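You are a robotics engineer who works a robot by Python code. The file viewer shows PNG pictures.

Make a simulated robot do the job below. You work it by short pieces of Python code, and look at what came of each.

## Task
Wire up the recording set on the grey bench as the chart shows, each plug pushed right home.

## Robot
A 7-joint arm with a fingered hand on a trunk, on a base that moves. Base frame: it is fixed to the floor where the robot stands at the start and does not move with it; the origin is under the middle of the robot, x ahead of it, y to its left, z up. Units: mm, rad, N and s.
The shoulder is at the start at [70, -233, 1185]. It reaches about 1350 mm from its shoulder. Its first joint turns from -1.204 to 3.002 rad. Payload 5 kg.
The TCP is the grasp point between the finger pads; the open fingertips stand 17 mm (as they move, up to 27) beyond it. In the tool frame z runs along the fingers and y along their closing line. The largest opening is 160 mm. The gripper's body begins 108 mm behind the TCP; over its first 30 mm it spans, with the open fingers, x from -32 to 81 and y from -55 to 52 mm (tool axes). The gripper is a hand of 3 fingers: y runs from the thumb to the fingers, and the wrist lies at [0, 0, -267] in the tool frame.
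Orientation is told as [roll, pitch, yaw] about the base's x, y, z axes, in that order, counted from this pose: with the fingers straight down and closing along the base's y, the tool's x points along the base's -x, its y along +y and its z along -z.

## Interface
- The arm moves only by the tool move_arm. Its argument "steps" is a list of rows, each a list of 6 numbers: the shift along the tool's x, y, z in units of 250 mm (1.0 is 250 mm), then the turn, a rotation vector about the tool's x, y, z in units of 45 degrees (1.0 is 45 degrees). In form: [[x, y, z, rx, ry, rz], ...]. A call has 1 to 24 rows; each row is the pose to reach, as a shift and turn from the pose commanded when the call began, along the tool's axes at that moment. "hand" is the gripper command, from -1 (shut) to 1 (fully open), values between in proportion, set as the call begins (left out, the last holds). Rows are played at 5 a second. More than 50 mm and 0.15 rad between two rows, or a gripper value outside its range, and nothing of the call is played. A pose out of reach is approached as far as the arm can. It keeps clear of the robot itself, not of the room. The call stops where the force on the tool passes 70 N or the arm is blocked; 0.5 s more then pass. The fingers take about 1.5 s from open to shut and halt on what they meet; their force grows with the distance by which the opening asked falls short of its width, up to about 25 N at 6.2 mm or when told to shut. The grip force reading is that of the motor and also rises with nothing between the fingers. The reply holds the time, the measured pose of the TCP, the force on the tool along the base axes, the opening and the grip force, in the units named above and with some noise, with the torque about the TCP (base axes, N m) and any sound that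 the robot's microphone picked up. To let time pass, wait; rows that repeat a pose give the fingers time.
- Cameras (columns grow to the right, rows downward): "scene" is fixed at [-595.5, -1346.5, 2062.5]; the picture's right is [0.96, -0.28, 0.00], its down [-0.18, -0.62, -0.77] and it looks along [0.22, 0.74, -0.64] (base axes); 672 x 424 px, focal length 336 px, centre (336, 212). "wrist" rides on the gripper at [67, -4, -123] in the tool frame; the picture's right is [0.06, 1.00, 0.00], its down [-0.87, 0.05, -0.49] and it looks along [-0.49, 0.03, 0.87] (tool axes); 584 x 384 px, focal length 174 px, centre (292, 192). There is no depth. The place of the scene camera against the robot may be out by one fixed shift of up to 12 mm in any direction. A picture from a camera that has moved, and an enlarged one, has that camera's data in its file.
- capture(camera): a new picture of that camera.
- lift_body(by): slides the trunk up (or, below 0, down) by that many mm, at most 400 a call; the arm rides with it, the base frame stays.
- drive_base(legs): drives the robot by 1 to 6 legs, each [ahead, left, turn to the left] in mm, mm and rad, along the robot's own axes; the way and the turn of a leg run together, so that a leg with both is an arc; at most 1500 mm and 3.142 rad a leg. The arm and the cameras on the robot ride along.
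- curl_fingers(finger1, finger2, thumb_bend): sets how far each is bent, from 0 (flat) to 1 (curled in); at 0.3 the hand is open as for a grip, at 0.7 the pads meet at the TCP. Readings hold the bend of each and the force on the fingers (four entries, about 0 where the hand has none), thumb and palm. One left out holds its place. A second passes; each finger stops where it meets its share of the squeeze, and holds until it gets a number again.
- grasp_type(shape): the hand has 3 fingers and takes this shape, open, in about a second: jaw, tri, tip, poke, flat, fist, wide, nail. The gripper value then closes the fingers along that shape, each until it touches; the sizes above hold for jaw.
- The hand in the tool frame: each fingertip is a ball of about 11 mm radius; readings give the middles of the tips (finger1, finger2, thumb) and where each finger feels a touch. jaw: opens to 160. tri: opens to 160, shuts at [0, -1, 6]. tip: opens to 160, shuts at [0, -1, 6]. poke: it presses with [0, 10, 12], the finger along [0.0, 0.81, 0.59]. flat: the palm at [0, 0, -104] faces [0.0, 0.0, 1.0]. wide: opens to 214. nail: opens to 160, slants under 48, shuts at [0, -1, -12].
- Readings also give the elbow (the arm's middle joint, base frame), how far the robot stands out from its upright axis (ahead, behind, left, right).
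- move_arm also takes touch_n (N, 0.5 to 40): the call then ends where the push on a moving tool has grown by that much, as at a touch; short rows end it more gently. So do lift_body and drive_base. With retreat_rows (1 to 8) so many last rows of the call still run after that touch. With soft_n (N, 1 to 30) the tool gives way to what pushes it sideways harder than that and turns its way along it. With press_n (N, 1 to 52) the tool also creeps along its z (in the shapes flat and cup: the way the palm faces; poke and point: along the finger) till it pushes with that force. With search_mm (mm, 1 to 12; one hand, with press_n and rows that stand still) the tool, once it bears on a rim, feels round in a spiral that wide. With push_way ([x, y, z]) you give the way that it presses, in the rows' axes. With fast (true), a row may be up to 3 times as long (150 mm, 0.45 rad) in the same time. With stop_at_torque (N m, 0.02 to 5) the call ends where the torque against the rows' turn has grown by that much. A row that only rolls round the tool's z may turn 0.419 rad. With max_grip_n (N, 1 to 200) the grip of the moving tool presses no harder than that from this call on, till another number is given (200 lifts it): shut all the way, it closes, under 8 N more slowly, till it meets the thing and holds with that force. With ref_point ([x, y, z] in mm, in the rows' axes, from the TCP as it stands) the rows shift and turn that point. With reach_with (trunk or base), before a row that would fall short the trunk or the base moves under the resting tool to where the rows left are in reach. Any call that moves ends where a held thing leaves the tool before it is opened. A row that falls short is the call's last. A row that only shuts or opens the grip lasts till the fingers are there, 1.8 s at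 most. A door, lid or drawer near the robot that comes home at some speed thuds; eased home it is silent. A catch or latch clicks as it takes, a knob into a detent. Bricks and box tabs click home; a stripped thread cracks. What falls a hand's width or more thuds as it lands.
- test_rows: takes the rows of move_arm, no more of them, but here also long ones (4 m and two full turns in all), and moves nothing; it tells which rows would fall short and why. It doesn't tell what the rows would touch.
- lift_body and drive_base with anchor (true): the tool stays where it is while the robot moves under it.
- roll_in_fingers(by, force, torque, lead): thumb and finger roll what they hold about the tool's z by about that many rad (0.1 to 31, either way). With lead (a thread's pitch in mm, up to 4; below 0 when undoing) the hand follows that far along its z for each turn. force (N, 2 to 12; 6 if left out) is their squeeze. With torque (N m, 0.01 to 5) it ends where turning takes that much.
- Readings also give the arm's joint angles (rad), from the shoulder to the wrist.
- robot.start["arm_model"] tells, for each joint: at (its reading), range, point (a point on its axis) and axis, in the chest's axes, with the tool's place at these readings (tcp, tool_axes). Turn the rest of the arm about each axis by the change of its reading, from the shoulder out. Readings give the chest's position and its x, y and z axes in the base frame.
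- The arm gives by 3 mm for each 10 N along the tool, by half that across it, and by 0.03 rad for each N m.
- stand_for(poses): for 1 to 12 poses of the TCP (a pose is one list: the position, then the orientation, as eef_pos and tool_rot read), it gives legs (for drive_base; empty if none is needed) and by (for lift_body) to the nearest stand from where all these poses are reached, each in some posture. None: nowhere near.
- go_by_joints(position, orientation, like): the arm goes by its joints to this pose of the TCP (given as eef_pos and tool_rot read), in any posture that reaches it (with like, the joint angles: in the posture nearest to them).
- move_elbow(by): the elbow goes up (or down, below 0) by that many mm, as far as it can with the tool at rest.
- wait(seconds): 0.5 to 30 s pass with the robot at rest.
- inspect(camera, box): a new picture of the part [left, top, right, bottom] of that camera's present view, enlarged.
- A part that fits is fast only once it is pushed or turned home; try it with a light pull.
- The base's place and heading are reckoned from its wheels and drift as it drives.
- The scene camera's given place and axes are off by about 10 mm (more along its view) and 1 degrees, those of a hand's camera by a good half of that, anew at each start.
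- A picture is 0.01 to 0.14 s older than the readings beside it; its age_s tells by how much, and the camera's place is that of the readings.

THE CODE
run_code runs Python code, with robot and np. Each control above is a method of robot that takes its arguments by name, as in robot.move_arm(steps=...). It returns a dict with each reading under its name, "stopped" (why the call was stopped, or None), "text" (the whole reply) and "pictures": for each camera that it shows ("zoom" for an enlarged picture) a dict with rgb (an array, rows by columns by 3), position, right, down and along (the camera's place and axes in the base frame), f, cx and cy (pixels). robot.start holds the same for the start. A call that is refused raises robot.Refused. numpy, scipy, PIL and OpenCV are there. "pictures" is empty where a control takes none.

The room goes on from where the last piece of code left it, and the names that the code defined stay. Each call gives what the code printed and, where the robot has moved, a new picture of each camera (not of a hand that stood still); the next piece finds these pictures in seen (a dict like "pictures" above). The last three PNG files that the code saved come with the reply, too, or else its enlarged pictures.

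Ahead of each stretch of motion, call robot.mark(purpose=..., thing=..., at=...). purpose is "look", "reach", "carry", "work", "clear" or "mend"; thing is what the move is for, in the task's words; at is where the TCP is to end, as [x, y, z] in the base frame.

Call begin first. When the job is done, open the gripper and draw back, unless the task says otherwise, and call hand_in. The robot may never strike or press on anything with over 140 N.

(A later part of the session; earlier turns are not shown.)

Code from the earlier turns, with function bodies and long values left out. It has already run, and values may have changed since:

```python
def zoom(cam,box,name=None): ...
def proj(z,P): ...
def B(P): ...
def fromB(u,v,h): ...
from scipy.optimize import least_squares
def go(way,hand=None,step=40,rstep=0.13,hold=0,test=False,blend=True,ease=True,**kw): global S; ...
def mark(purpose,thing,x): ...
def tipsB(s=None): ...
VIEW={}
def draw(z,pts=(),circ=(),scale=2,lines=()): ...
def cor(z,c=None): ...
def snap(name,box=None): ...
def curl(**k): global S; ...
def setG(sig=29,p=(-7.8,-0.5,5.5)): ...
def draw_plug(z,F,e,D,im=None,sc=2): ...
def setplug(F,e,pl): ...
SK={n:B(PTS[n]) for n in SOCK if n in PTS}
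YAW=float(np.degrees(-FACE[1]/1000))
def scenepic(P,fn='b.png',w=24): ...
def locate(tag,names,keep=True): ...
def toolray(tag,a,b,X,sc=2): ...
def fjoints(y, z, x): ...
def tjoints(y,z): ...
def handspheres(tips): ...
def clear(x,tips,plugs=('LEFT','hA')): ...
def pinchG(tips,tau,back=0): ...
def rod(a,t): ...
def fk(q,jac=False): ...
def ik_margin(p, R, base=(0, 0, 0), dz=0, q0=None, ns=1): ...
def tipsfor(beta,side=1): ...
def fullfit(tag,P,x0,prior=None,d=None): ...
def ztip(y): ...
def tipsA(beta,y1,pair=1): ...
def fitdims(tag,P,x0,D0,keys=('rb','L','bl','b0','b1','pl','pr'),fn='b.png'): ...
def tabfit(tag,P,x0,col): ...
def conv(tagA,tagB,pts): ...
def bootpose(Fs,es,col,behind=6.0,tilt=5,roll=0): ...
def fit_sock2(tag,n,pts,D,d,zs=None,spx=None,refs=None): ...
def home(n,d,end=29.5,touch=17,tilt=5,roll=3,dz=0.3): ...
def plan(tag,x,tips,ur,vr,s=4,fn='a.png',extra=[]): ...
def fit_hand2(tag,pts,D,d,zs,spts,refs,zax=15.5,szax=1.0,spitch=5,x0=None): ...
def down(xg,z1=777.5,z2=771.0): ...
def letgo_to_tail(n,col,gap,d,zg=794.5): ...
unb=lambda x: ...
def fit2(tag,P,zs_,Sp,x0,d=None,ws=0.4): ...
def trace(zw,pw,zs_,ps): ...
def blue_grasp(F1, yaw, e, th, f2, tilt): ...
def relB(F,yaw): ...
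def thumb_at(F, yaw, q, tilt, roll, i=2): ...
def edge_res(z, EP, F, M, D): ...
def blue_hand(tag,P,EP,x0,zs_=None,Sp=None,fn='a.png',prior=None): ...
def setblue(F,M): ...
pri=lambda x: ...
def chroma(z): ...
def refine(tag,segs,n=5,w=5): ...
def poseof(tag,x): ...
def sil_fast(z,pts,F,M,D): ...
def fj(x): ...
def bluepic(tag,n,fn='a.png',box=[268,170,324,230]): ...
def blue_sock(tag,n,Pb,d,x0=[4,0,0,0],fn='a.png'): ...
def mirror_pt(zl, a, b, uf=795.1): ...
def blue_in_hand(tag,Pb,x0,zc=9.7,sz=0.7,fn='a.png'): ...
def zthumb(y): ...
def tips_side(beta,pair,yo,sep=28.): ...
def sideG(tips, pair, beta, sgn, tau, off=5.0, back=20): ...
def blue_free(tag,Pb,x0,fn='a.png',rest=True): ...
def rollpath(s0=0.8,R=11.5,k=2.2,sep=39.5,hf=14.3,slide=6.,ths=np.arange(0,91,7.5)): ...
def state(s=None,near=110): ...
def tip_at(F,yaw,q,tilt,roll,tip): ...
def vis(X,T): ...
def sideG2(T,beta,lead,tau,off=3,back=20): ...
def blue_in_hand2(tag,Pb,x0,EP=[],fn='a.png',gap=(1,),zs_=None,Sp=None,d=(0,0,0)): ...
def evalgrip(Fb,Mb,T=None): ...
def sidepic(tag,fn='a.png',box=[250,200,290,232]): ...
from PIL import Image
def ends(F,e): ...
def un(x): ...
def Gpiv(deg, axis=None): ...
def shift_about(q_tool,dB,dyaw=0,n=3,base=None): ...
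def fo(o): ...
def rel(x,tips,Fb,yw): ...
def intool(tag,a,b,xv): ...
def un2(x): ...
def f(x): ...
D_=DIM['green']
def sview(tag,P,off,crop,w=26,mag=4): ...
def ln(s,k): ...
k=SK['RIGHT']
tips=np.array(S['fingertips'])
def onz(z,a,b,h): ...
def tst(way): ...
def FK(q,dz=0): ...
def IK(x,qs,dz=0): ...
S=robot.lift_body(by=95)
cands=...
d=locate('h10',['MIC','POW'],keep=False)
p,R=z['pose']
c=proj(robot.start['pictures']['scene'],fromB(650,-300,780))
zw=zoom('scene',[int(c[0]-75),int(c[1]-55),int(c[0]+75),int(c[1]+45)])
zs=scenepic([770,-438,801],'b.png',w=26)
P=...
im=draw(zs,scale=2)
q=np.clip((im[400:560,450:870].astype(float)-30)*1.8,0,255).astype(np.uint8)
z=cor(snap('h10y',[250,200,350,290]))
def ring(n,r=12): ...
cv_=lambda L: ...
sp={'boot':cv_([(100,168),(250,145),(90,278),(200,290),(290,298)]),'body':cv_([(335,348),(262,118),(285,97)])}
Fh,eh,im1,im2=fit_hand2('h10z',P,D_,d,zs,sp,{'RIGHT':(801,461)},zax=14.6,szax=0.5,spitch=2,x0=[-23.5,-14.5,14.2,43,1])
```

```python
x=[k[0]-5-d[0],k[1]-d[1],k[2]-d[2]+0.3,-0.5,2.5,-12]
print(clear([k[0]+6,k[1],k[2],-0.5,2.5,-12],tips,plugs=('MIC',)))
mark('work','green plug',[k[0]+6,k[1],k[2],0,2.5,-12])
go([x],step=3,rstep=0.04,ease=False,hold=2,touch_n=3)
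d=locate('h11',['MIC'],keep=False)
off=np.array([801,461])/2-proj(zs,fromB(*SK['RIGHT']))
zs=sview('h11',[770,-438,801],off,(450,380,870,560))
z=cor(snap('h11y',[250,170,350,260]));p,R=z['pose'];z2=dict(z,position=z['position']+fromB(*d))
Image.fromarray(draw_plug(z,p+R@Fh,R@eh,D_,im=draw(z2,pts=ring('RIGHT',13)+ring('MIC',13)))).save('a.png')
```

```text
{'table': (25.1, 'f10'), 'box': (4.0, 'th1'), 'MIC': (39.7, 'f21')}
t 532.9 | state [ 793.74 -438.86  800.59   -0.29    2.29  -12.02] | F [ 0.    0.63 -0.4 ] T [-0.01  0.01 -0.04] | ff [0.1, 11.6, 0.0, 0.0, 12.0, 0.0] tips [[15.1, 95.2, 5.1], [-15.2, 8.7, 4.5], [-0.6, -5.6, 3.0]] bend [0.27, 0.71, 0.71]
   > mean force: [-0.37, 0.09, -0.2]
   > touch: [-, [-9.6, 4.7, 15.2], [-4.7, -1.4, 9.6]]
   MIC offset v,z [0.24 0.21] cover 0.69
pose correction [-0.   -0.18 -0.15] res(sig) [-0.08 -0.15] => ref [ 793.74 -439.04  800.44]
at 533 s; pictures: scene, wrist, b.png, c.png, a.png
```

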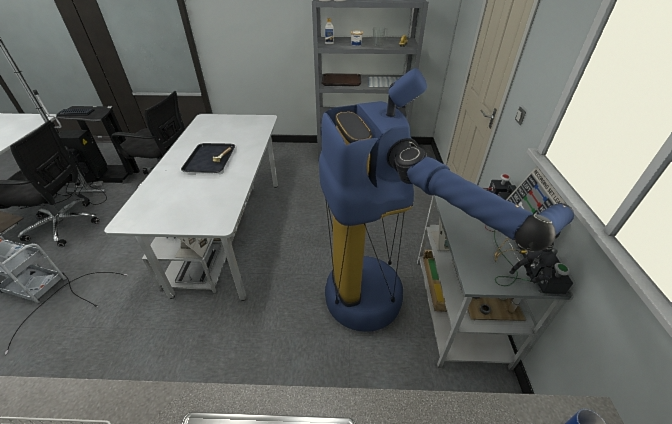

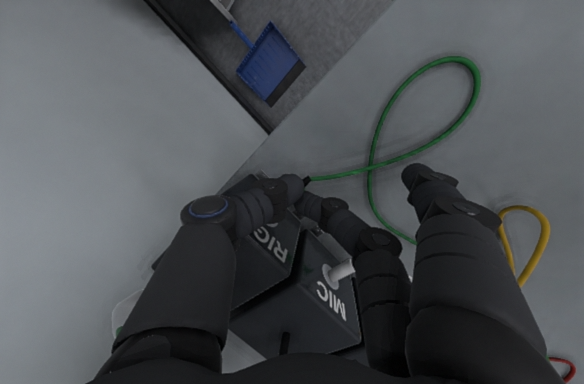

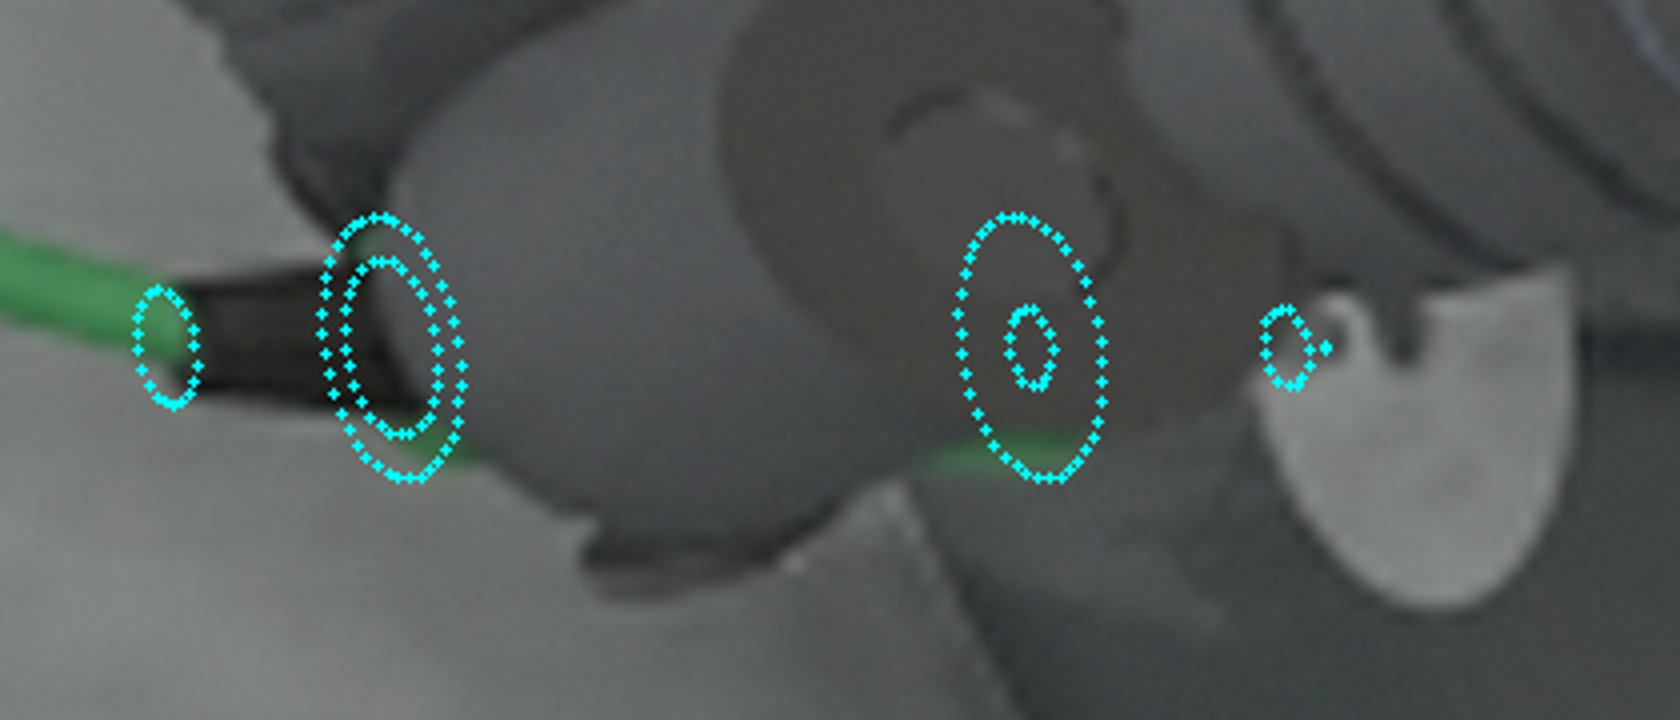

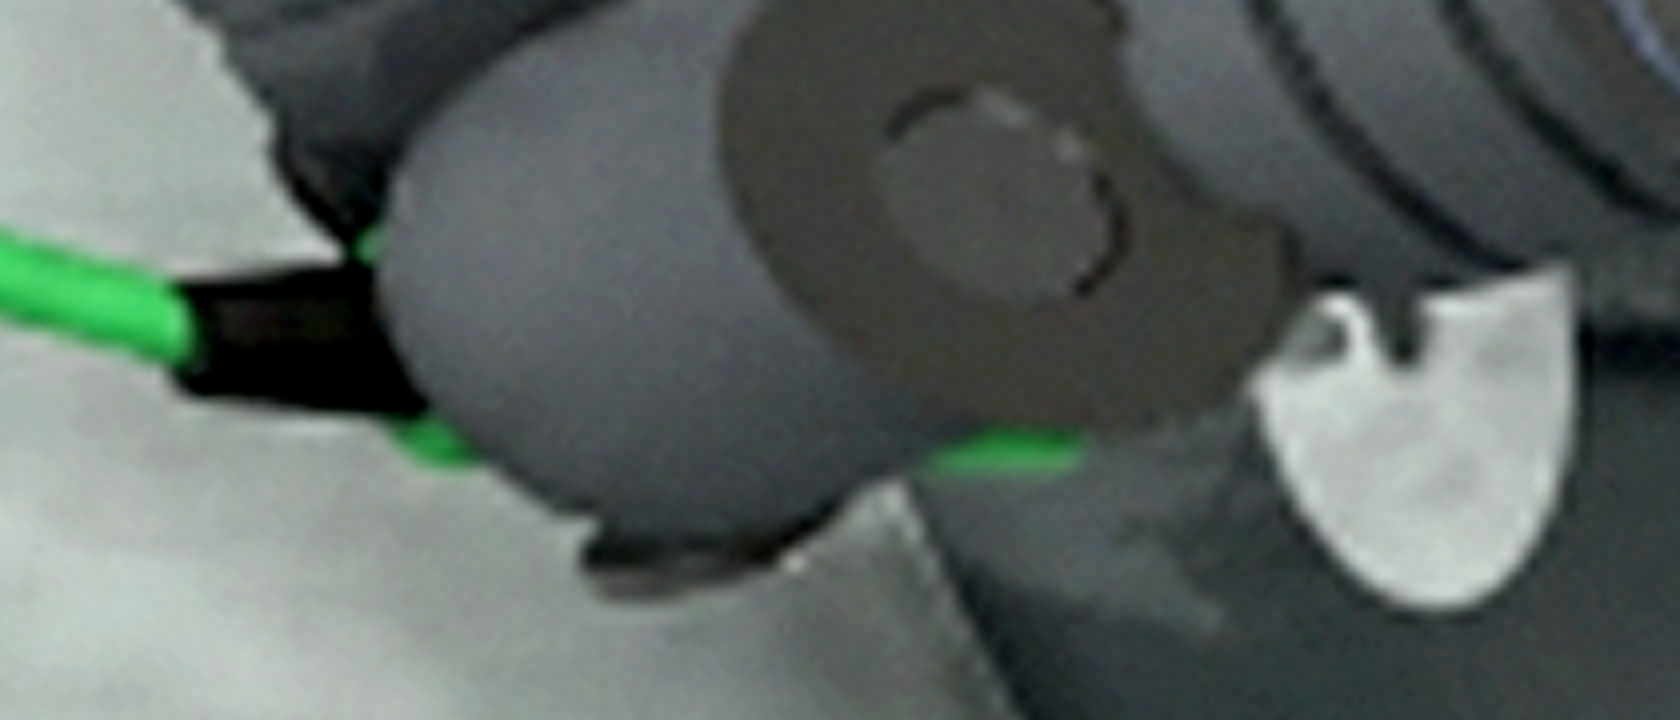

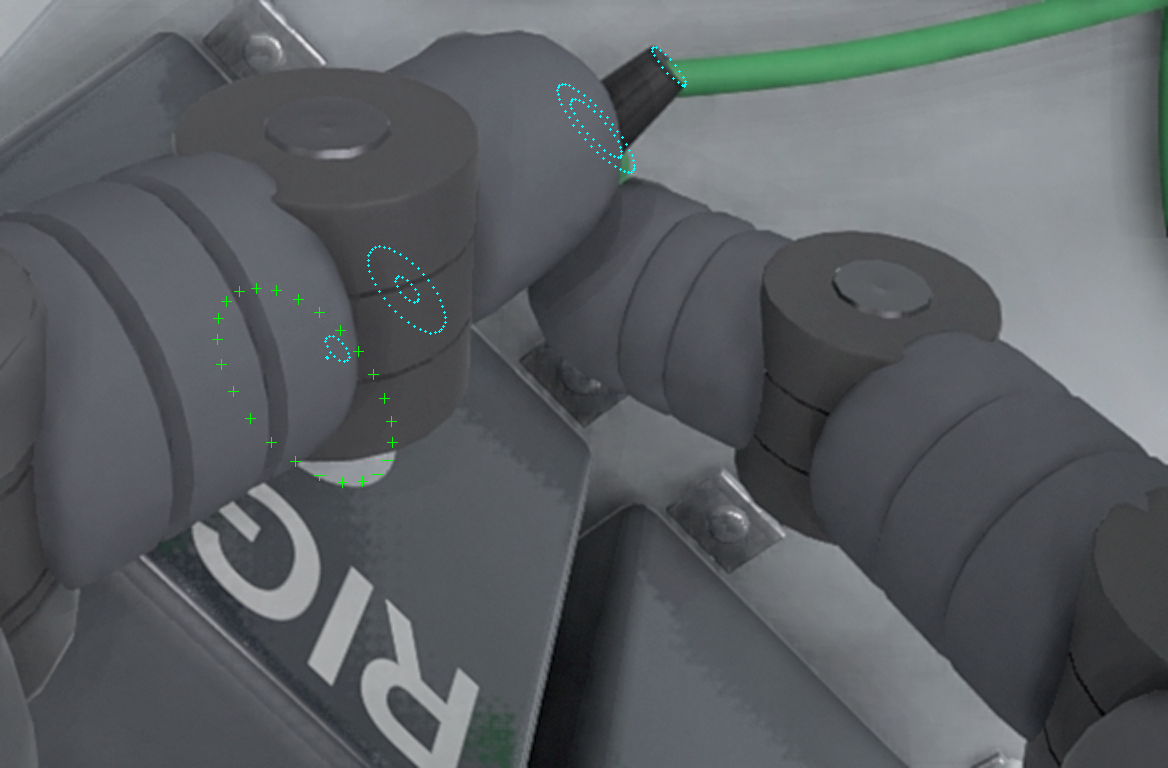

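```python
x0_=state()
w=[[x0_[0]+0.8,x0_[1]+0.6,x0_[2]+0.55,x0_[3],x0_[4],x0_[5]],[k[0]+5-d[0],x0_[1]+0.6,x0_[2]+0.55,x0_[3],x0_[4],x0_[5]]]
go(w,step=1.0,ease=False,blend=False,touch_n=3.2)
d=locate('h12',['MIC'],keep=False)
z=cor(snap('h12z',[290,168,320,196]));p,R=z['pose']
Image.fromarray(draw_plug(z,p+R@Fh,R@eh,D_)).save('a.png')
zs=sview('h12',[770,-438,801],off,(450,380,870,560))
```

```text
t 535.5 | state [ 800.98 -438.32  800.62   -0.27    2.17  -12.  ] | F [-1.01 -0.76  0.1 ] T [ 0.01  0.06 -0.01] | ff [0.0, 11.2, 0.0, 0.1, 11.6, 0.0] tips [[15.1, 95.2, 5.1], [-15.2, 8.7, 4.5], [-0.6, -5.6, 3.0]] bend [0.27, 0.71, 0.7]
   > touch: [-, [-8.7, 5.6, 14.8], [-5.0, -1.3, 10.9]]
   > stopped in row 9: the force on the tool changed by as much as was asked; the commanded pose now lies on the row's line, as far along as the tool got
   MIC offset v,z [ 0.83 -0.92] cover 0.69
pose correction [ 0.33 -0.12  0.09] res(sig) [-0.27  0.11] => ref [ 801.31 -438.44  800.71]
at 536 s; pictures: scene, wrist, a.png, b.png, c.png
```

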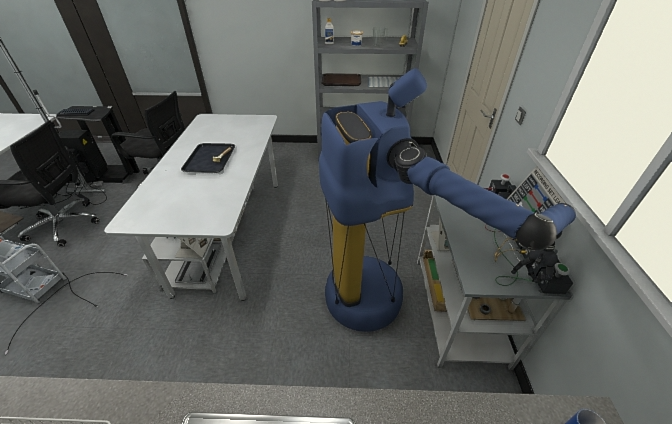

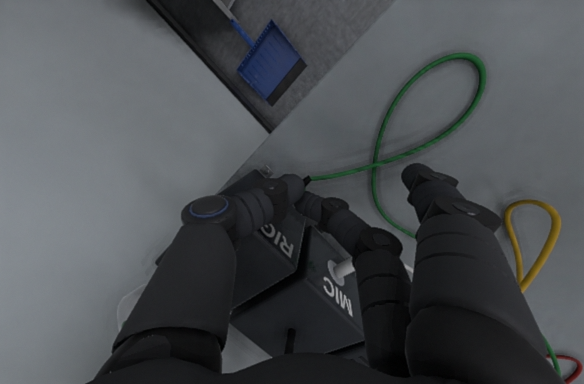

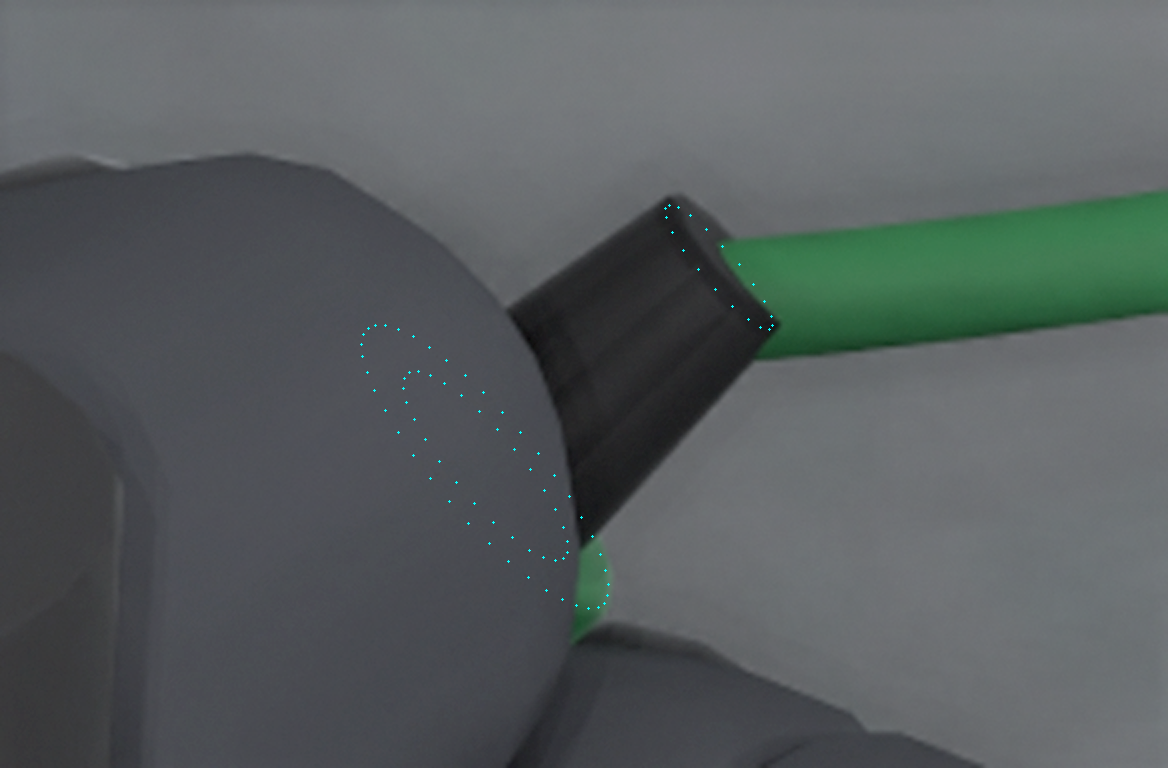

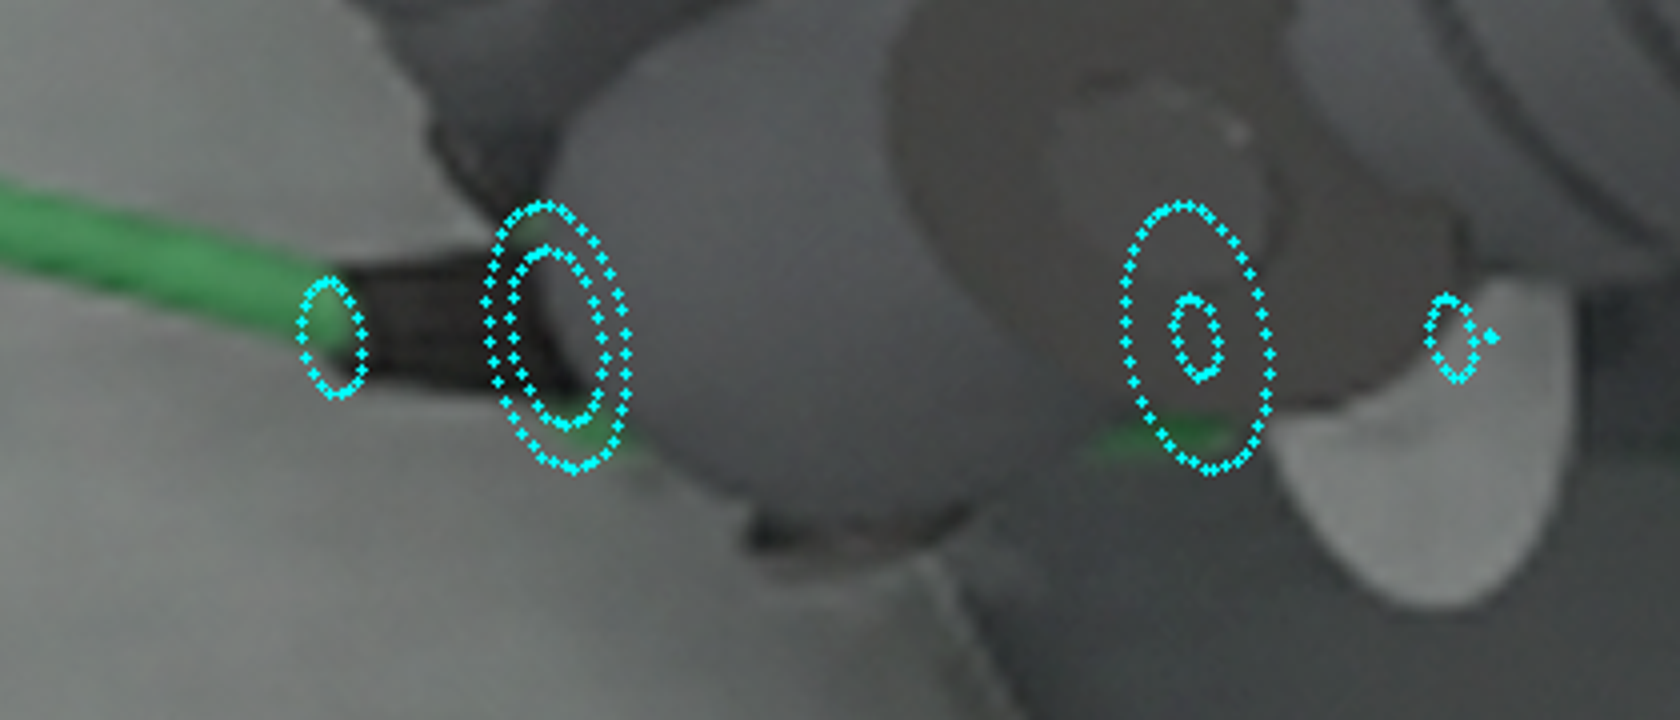

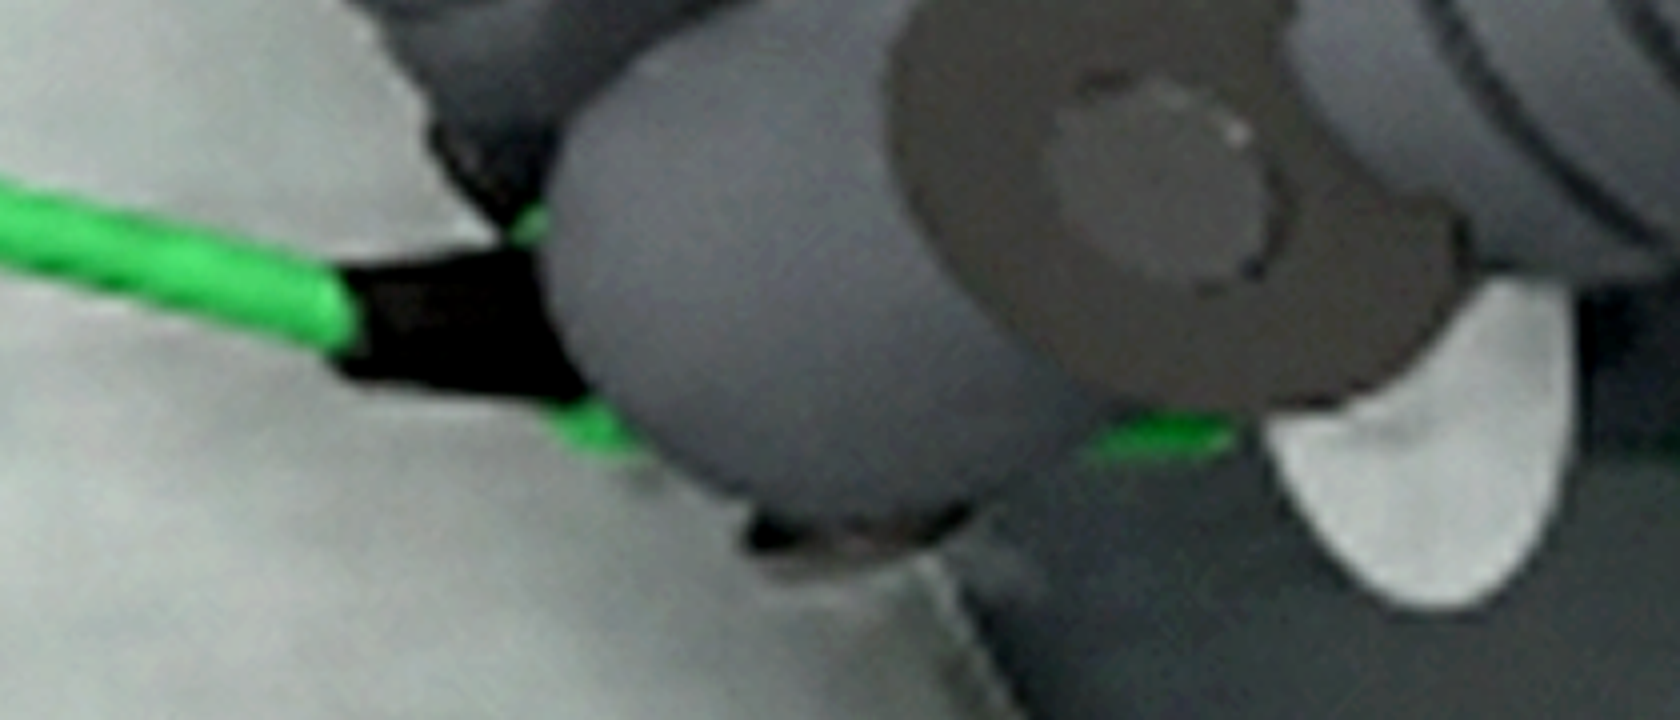

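```python
x0_=state()
go([[x0_[0]+3.3,x0_[1]+0.05,x0_[2]+0.2,x0_[3],x0_[4],x0_[5]]],step=1.1,ease=False,blend=False,touch_n=5)
d=locate('h13',['MIC'],keep=False)
z=cor(snap('h13z',[290,168,320,196]));p,R=z['pose']
Image.fromarray(draw_plug(z,p+R@Fh,R@eh,D_)).save('a.png')
zs=sview('h13',[770,-438,801],off,(450,380,870,560))
```

```text
t 536.6 | state [ 803.32 -438.59  801.82   -0.32    2.11  -12.02] | F [-4.08  0.23 -0.3 ] T [-0.04  0.05 -0.01] | ff [0.1, 11.3, 0.1, 0.1, 10.9, 0.0] tips [[15.1, 95.2, 5.1], [-15.2, 8.7, 4.5], [-0.6, -5.6, 3.0]] bend [0.27, 0.71, 0.7]
   > touch: [-, [-9.1, 6.5, 14.7], [-5.3, -2.0, 10.9]]
   MIC offset v,z [0.91 0.85] cover 0.69
pose correction [-0.02 -0.72 -0.61] res(sig) [-0.3  -0.59] => ref [ 803.31 -439.3   801.2 ]
at 537 s; pictures: scene, wrist, a.png, b.png, c.png
```

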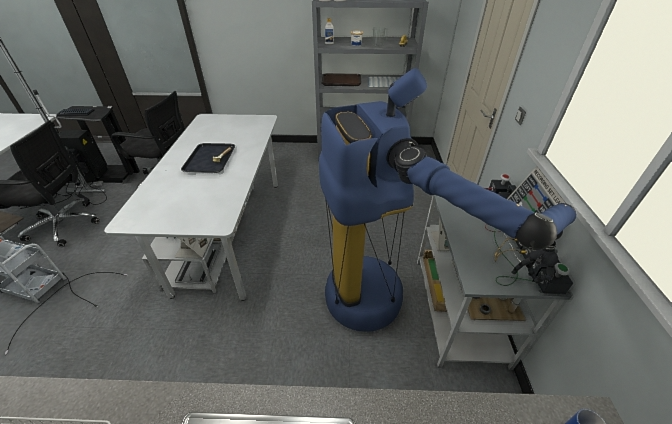

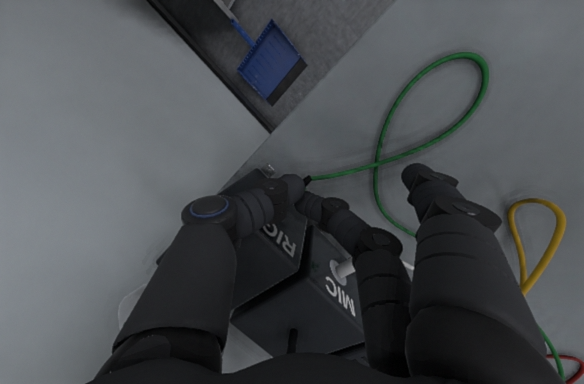

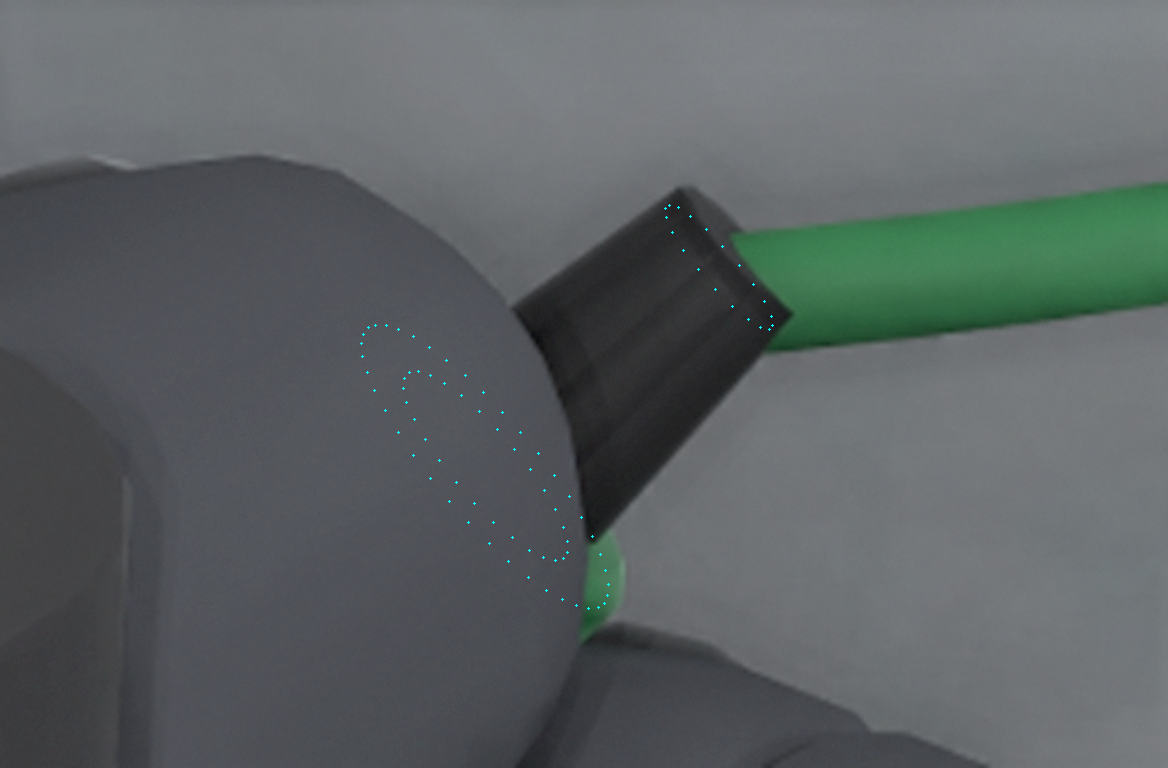

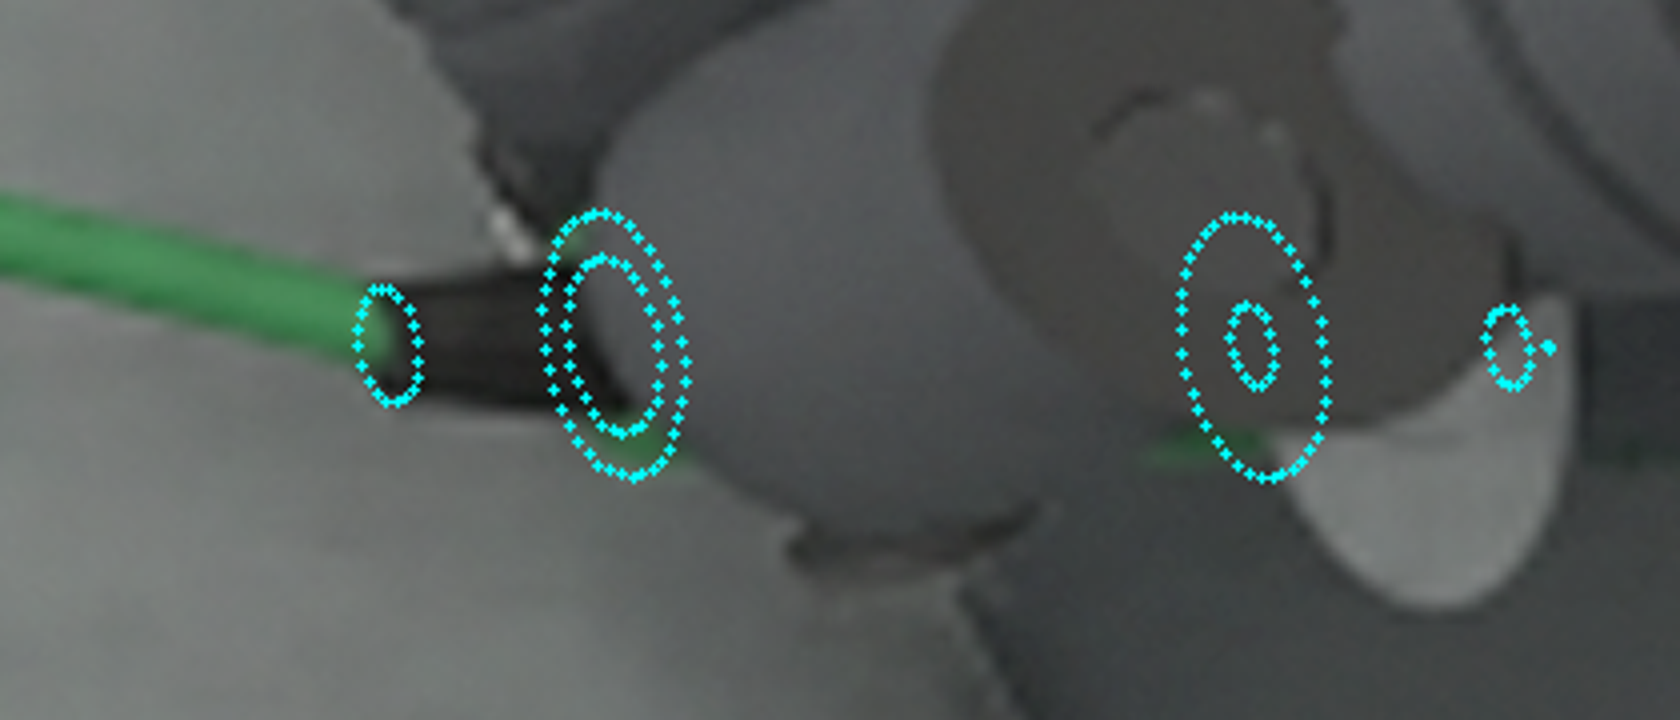

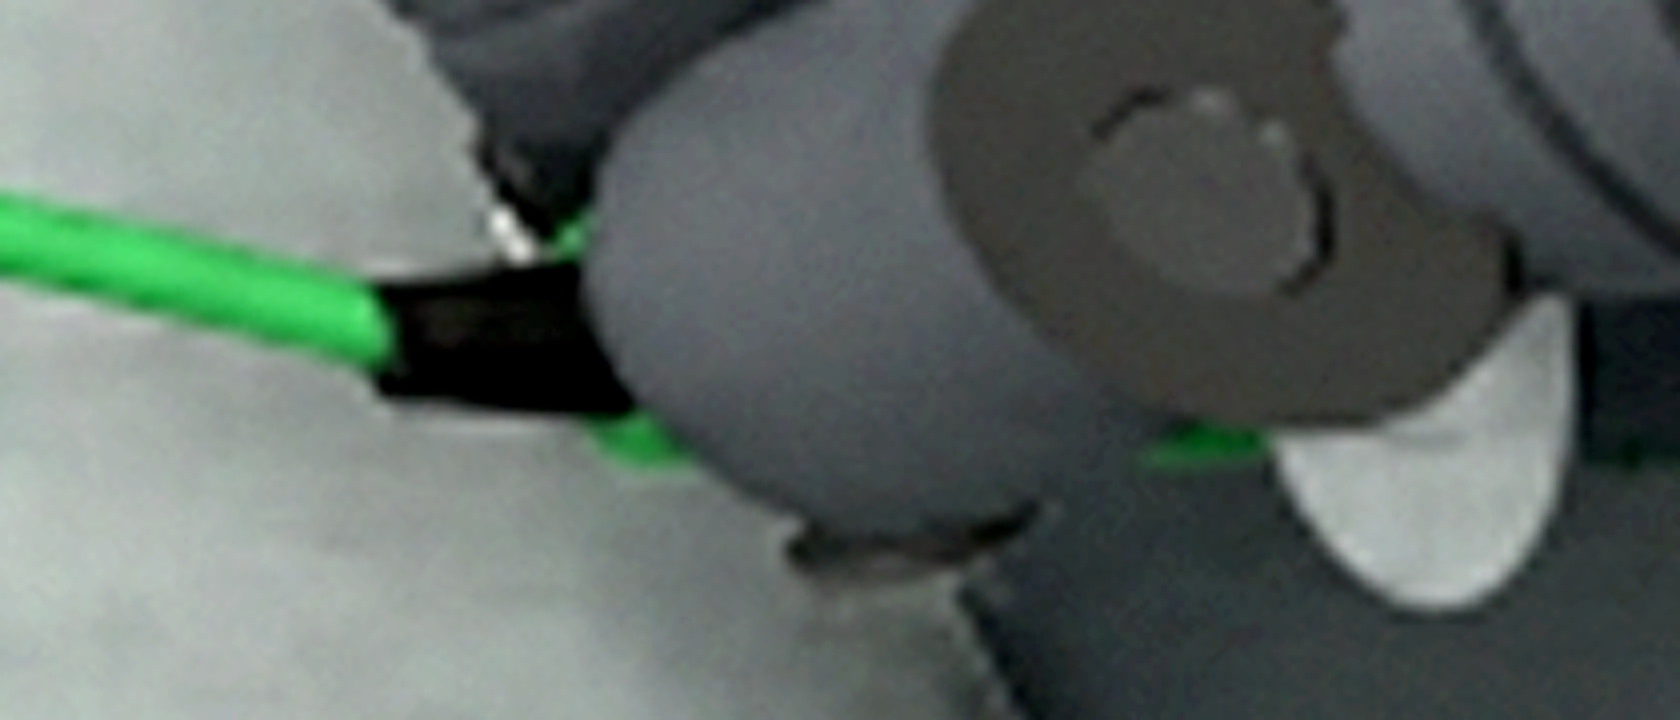

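```python
Fs=p+R@Fh+fromB(*d)-(R@eh)*0.6;es=R@eh;print(B(Fs))
setG(33,(-7.5,-1.0,5.0));xb=bootpose(Fs,es,'green',behind=6,tilt=6);print(xb)
mark('reach','green plug',xb)
curl(finger2=0.65)
x=state()
go([[x[0]-1.5,x[1]-1.0,x[2]+4,x[3]-1,x[4]+1,x[5]+1.5],[xb[0]-d[0]+1,xb[1]-1-d[1],816,YAW,6,0]],step=5,ease=False,hold=1)
curl(thumb_bend=0.665)
d=locate('h14',['MIC'],keep=False)
z=cor(snap('h14z',[255,160,335,220]));z['position']=z['position']+fromB(*d)
Image.fromarray(draw_plug(z,Fs,es,D_,im=draw(z,pts=ring('RIGHT',13)))).save('a.png')
zs=scenepic([770,-438,801],'b.png',w=26)
```

```text
[ 789.62 -439.33  800.71]
[np.float64(755.2398704298802), np.float64(-439.4078072606853), np.float64(799.4747150832272), 0.28738350529902296, 6, 0]
t 537.8 | state [ 771.36 -437.09  810.11    9.61   -0.4   -12.05] | F [ 0.69 -0.51  1.  ] T [0.   0.05 0.01] | ff [0.1, 0.0, 0.1, 0.0, 0.4, 0.0] tips [[15.1, 95.2, 5.1], [-14.9, 19.7, 5.8], [0.3, -5.9, 1.8]] bend [0.27, 0.65, 0.73]
   > mean force: [-0.85, 0.19, -0.02]
   > touch: [-, -, [-5.0, -1.0, 10.8]]
t 539.3 | state [ 755.41 -437.83  815.74    0.39    5.92    0.12] | F [ 0.19 -0.89  0.  ] T [-0.    0.01 -0.01] | ff [0.0, 0.0, 0.1, 0.1, 0.0, 0.0] tips [[15.1, 95.2, 5.1], [-15.5, 21.0, 7.0], [0.3, -4.9, 1.8]] bend [0.27, 0.65, 0.73]
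t 540.1 | state [ 755.09 -438.09  815.76    0.41    5.92    0.13] | F [ 0.1   0.66 -0.1 ] T [-0.03  0.02  0.02] | ff [0.1, 0.0, 0.1, 0.0, 0.0, 0.0] tips [[15.1, 95.2, 5.1], [-15.5, 21.0, 7.0], [0.1, -19.8, 5.1]] bend [0.27, 0.65, 0.66]
   > mean force: [0.04, -0.01, -0.19]
   MIC offset v,z [1.62 0.59] cover 0.78
pose correction [ 0.27 -1.02 -0.83] res(sig) [-0.54 -0.48] => ref [ 755.36 -439.11  814.93]
at 540 s; pictures: scene, wrist, a.png, b.png
```

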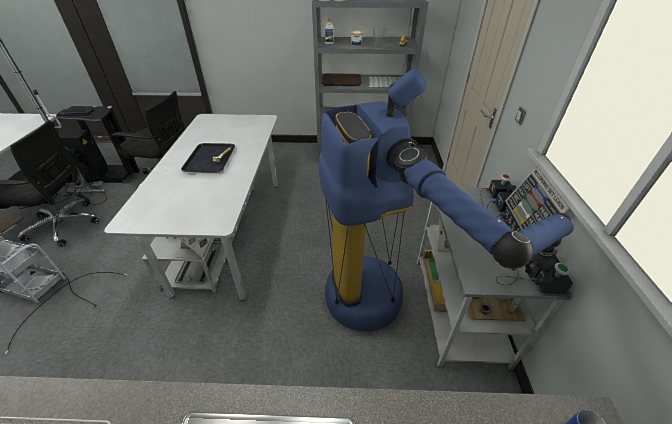

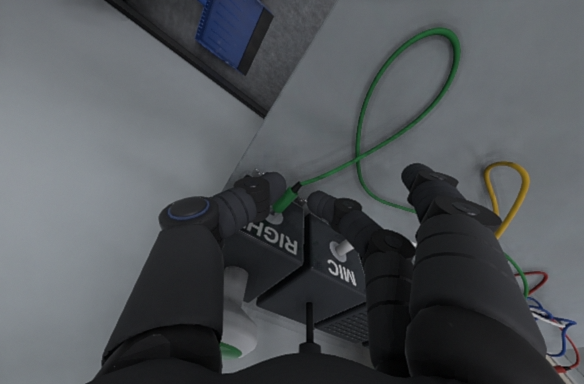

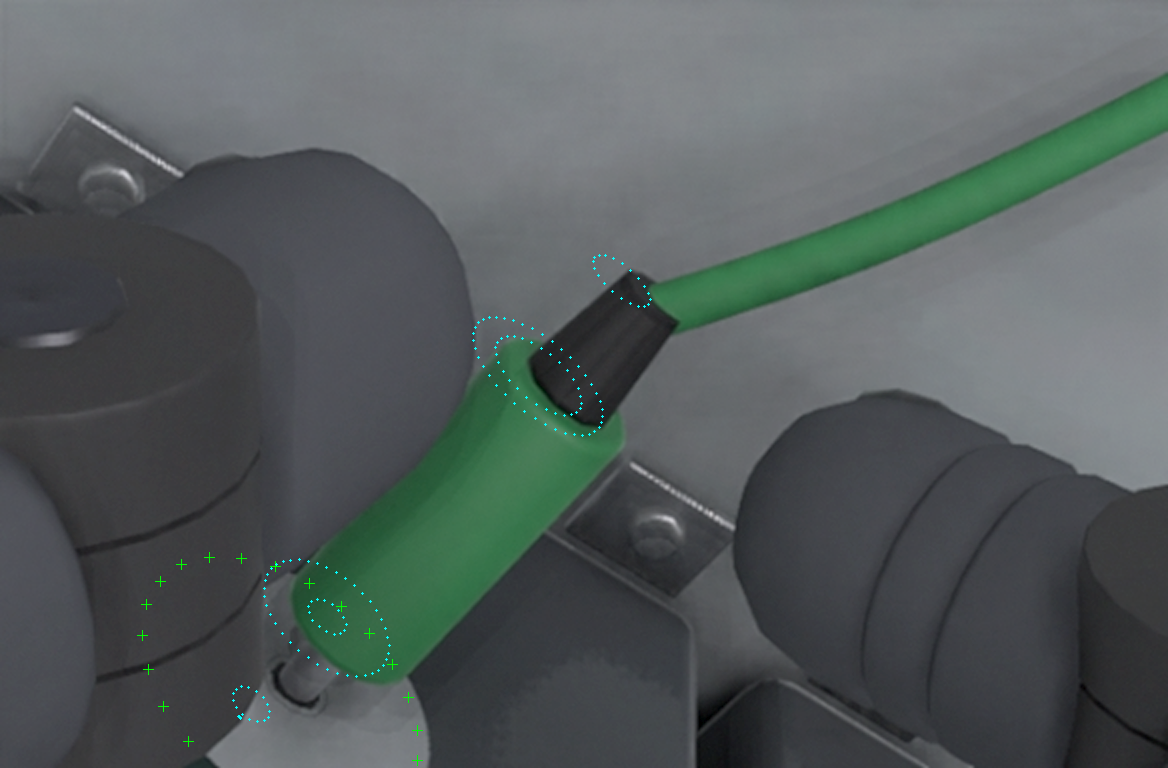

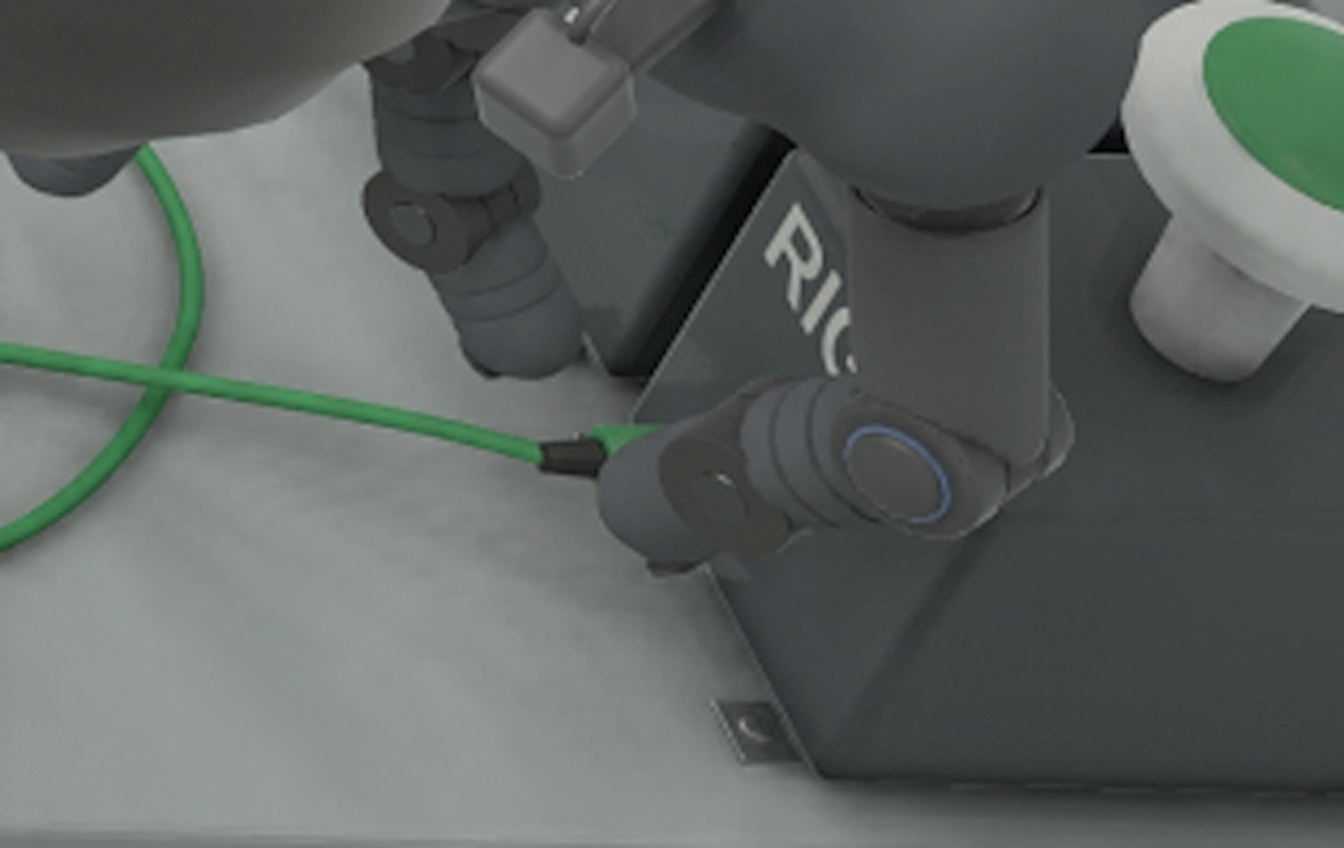

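```python
z0=cor(VIEW['h14z']);K=fromB(*SK['RIGHT'])
print(proj(dict(z0,position=z0['position']+fromB(*d)),K)*2)
s=least_squares(lambda dd:np.r_[(proj(dict(z0,position=z0['position']+fromB(*dd)),K)*2-[299,686])/3,(dd-d)/np.array([0.8,1,0.8])],d);d=s.x;print(d,state()[:3]+d)
P={'boot':[(635,270),(585,310),(535,355),(679,322),(645,370),(610,418)],'body':[(505,343),(470,385),(300,580),(293,605),(623,445),(545,530),(470,608),(400,678),(365,682),(325,658)]}
Fs,es,im=fit_sock2('h14z','RIGHT',P,D_,d,zs=zs,spx=(540,457),refs={'RIGHT':(801,461)})
Image.fromarray(im).save('a.png')
xb=bootpose(Fs,es,'green',behind=5.8,tilt=6);print(xb,B(Fs))
```

```text
[284.7  684.28]
[ 0.7  -2.02 -0.7 ] [ 755.79 -440.1   815.06]
gap,yaw,pitch [ 7.5  -1.09  2.41] res [ 1.  -0.5 -1.8 -0.3 -0.6 -1.4  0.  -1.  -1.6  0.3 -0.4 -0.4 -0.8 -1.1
  0.6  0.3  0.2  0.4  0.8]
[np.float64(755.643979757026), np.float64(-437.7404119936615), np.float64(799.5082827787173), 0.28738350529902296, 6, 0] [ 789.81 -438.22  800.95]
at 540 s; pictures: a.png
```

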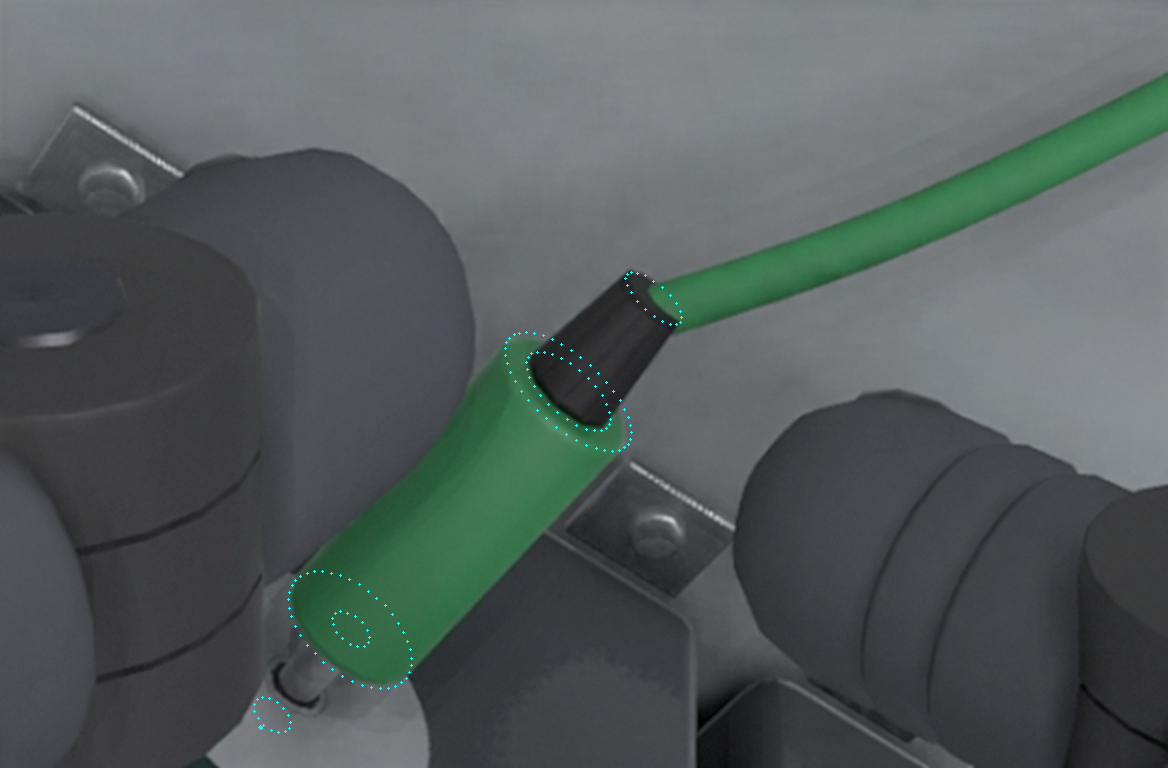

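```python
x=[xb[0]-d[0],xb[1]-1.2-d[1],799.2-d[2],YAW,6,0]
go([[x[0],x[1],811,YAW,6,0],x],step=4,ease=False,blend=False,hold=1,touch_n=3)
z0=cor(snap('h15z',[250,165,335,230]))
z=dict(z0,position=z0['position']+fromB(*d))
Image.fromarray(draw_plug(z,Fs,es,D_,im=draw(z,pts=ring('RIGHT',13)))).save('a.png')
print(xb,state()[:3]+d,tipsB()+d)
```

```text
t 541.5 | state [ 754.81 -439.14  799.25    0.33    6.03    0.07] | F [-0.41  0.29 -0.4 ] T [-0.03  0.04  0.02] | ff [0.0, 0.1, 0.1, 0.0, 0.1, 0.1] tips [[15.1, 95.2, 5.1], [-15.5, 21.0, 7.0], [0.1, -19.8, 5.1]] bend [0.27, 0.65, 0.66]
[np.float64(755.643979757026), np.float64(-437.7404119936615), np.float64(799.5082827787173), 0.28738350529902296, 6, 0] [ 755.51 -441.16  798.55] [[ 684.18 -373.18  791.04]
 [ 750.35 -418.38  796.04]
 [ 759.48 -461.04  798.84]]
at 542 s; pictures: scene, wrist, a.png
```

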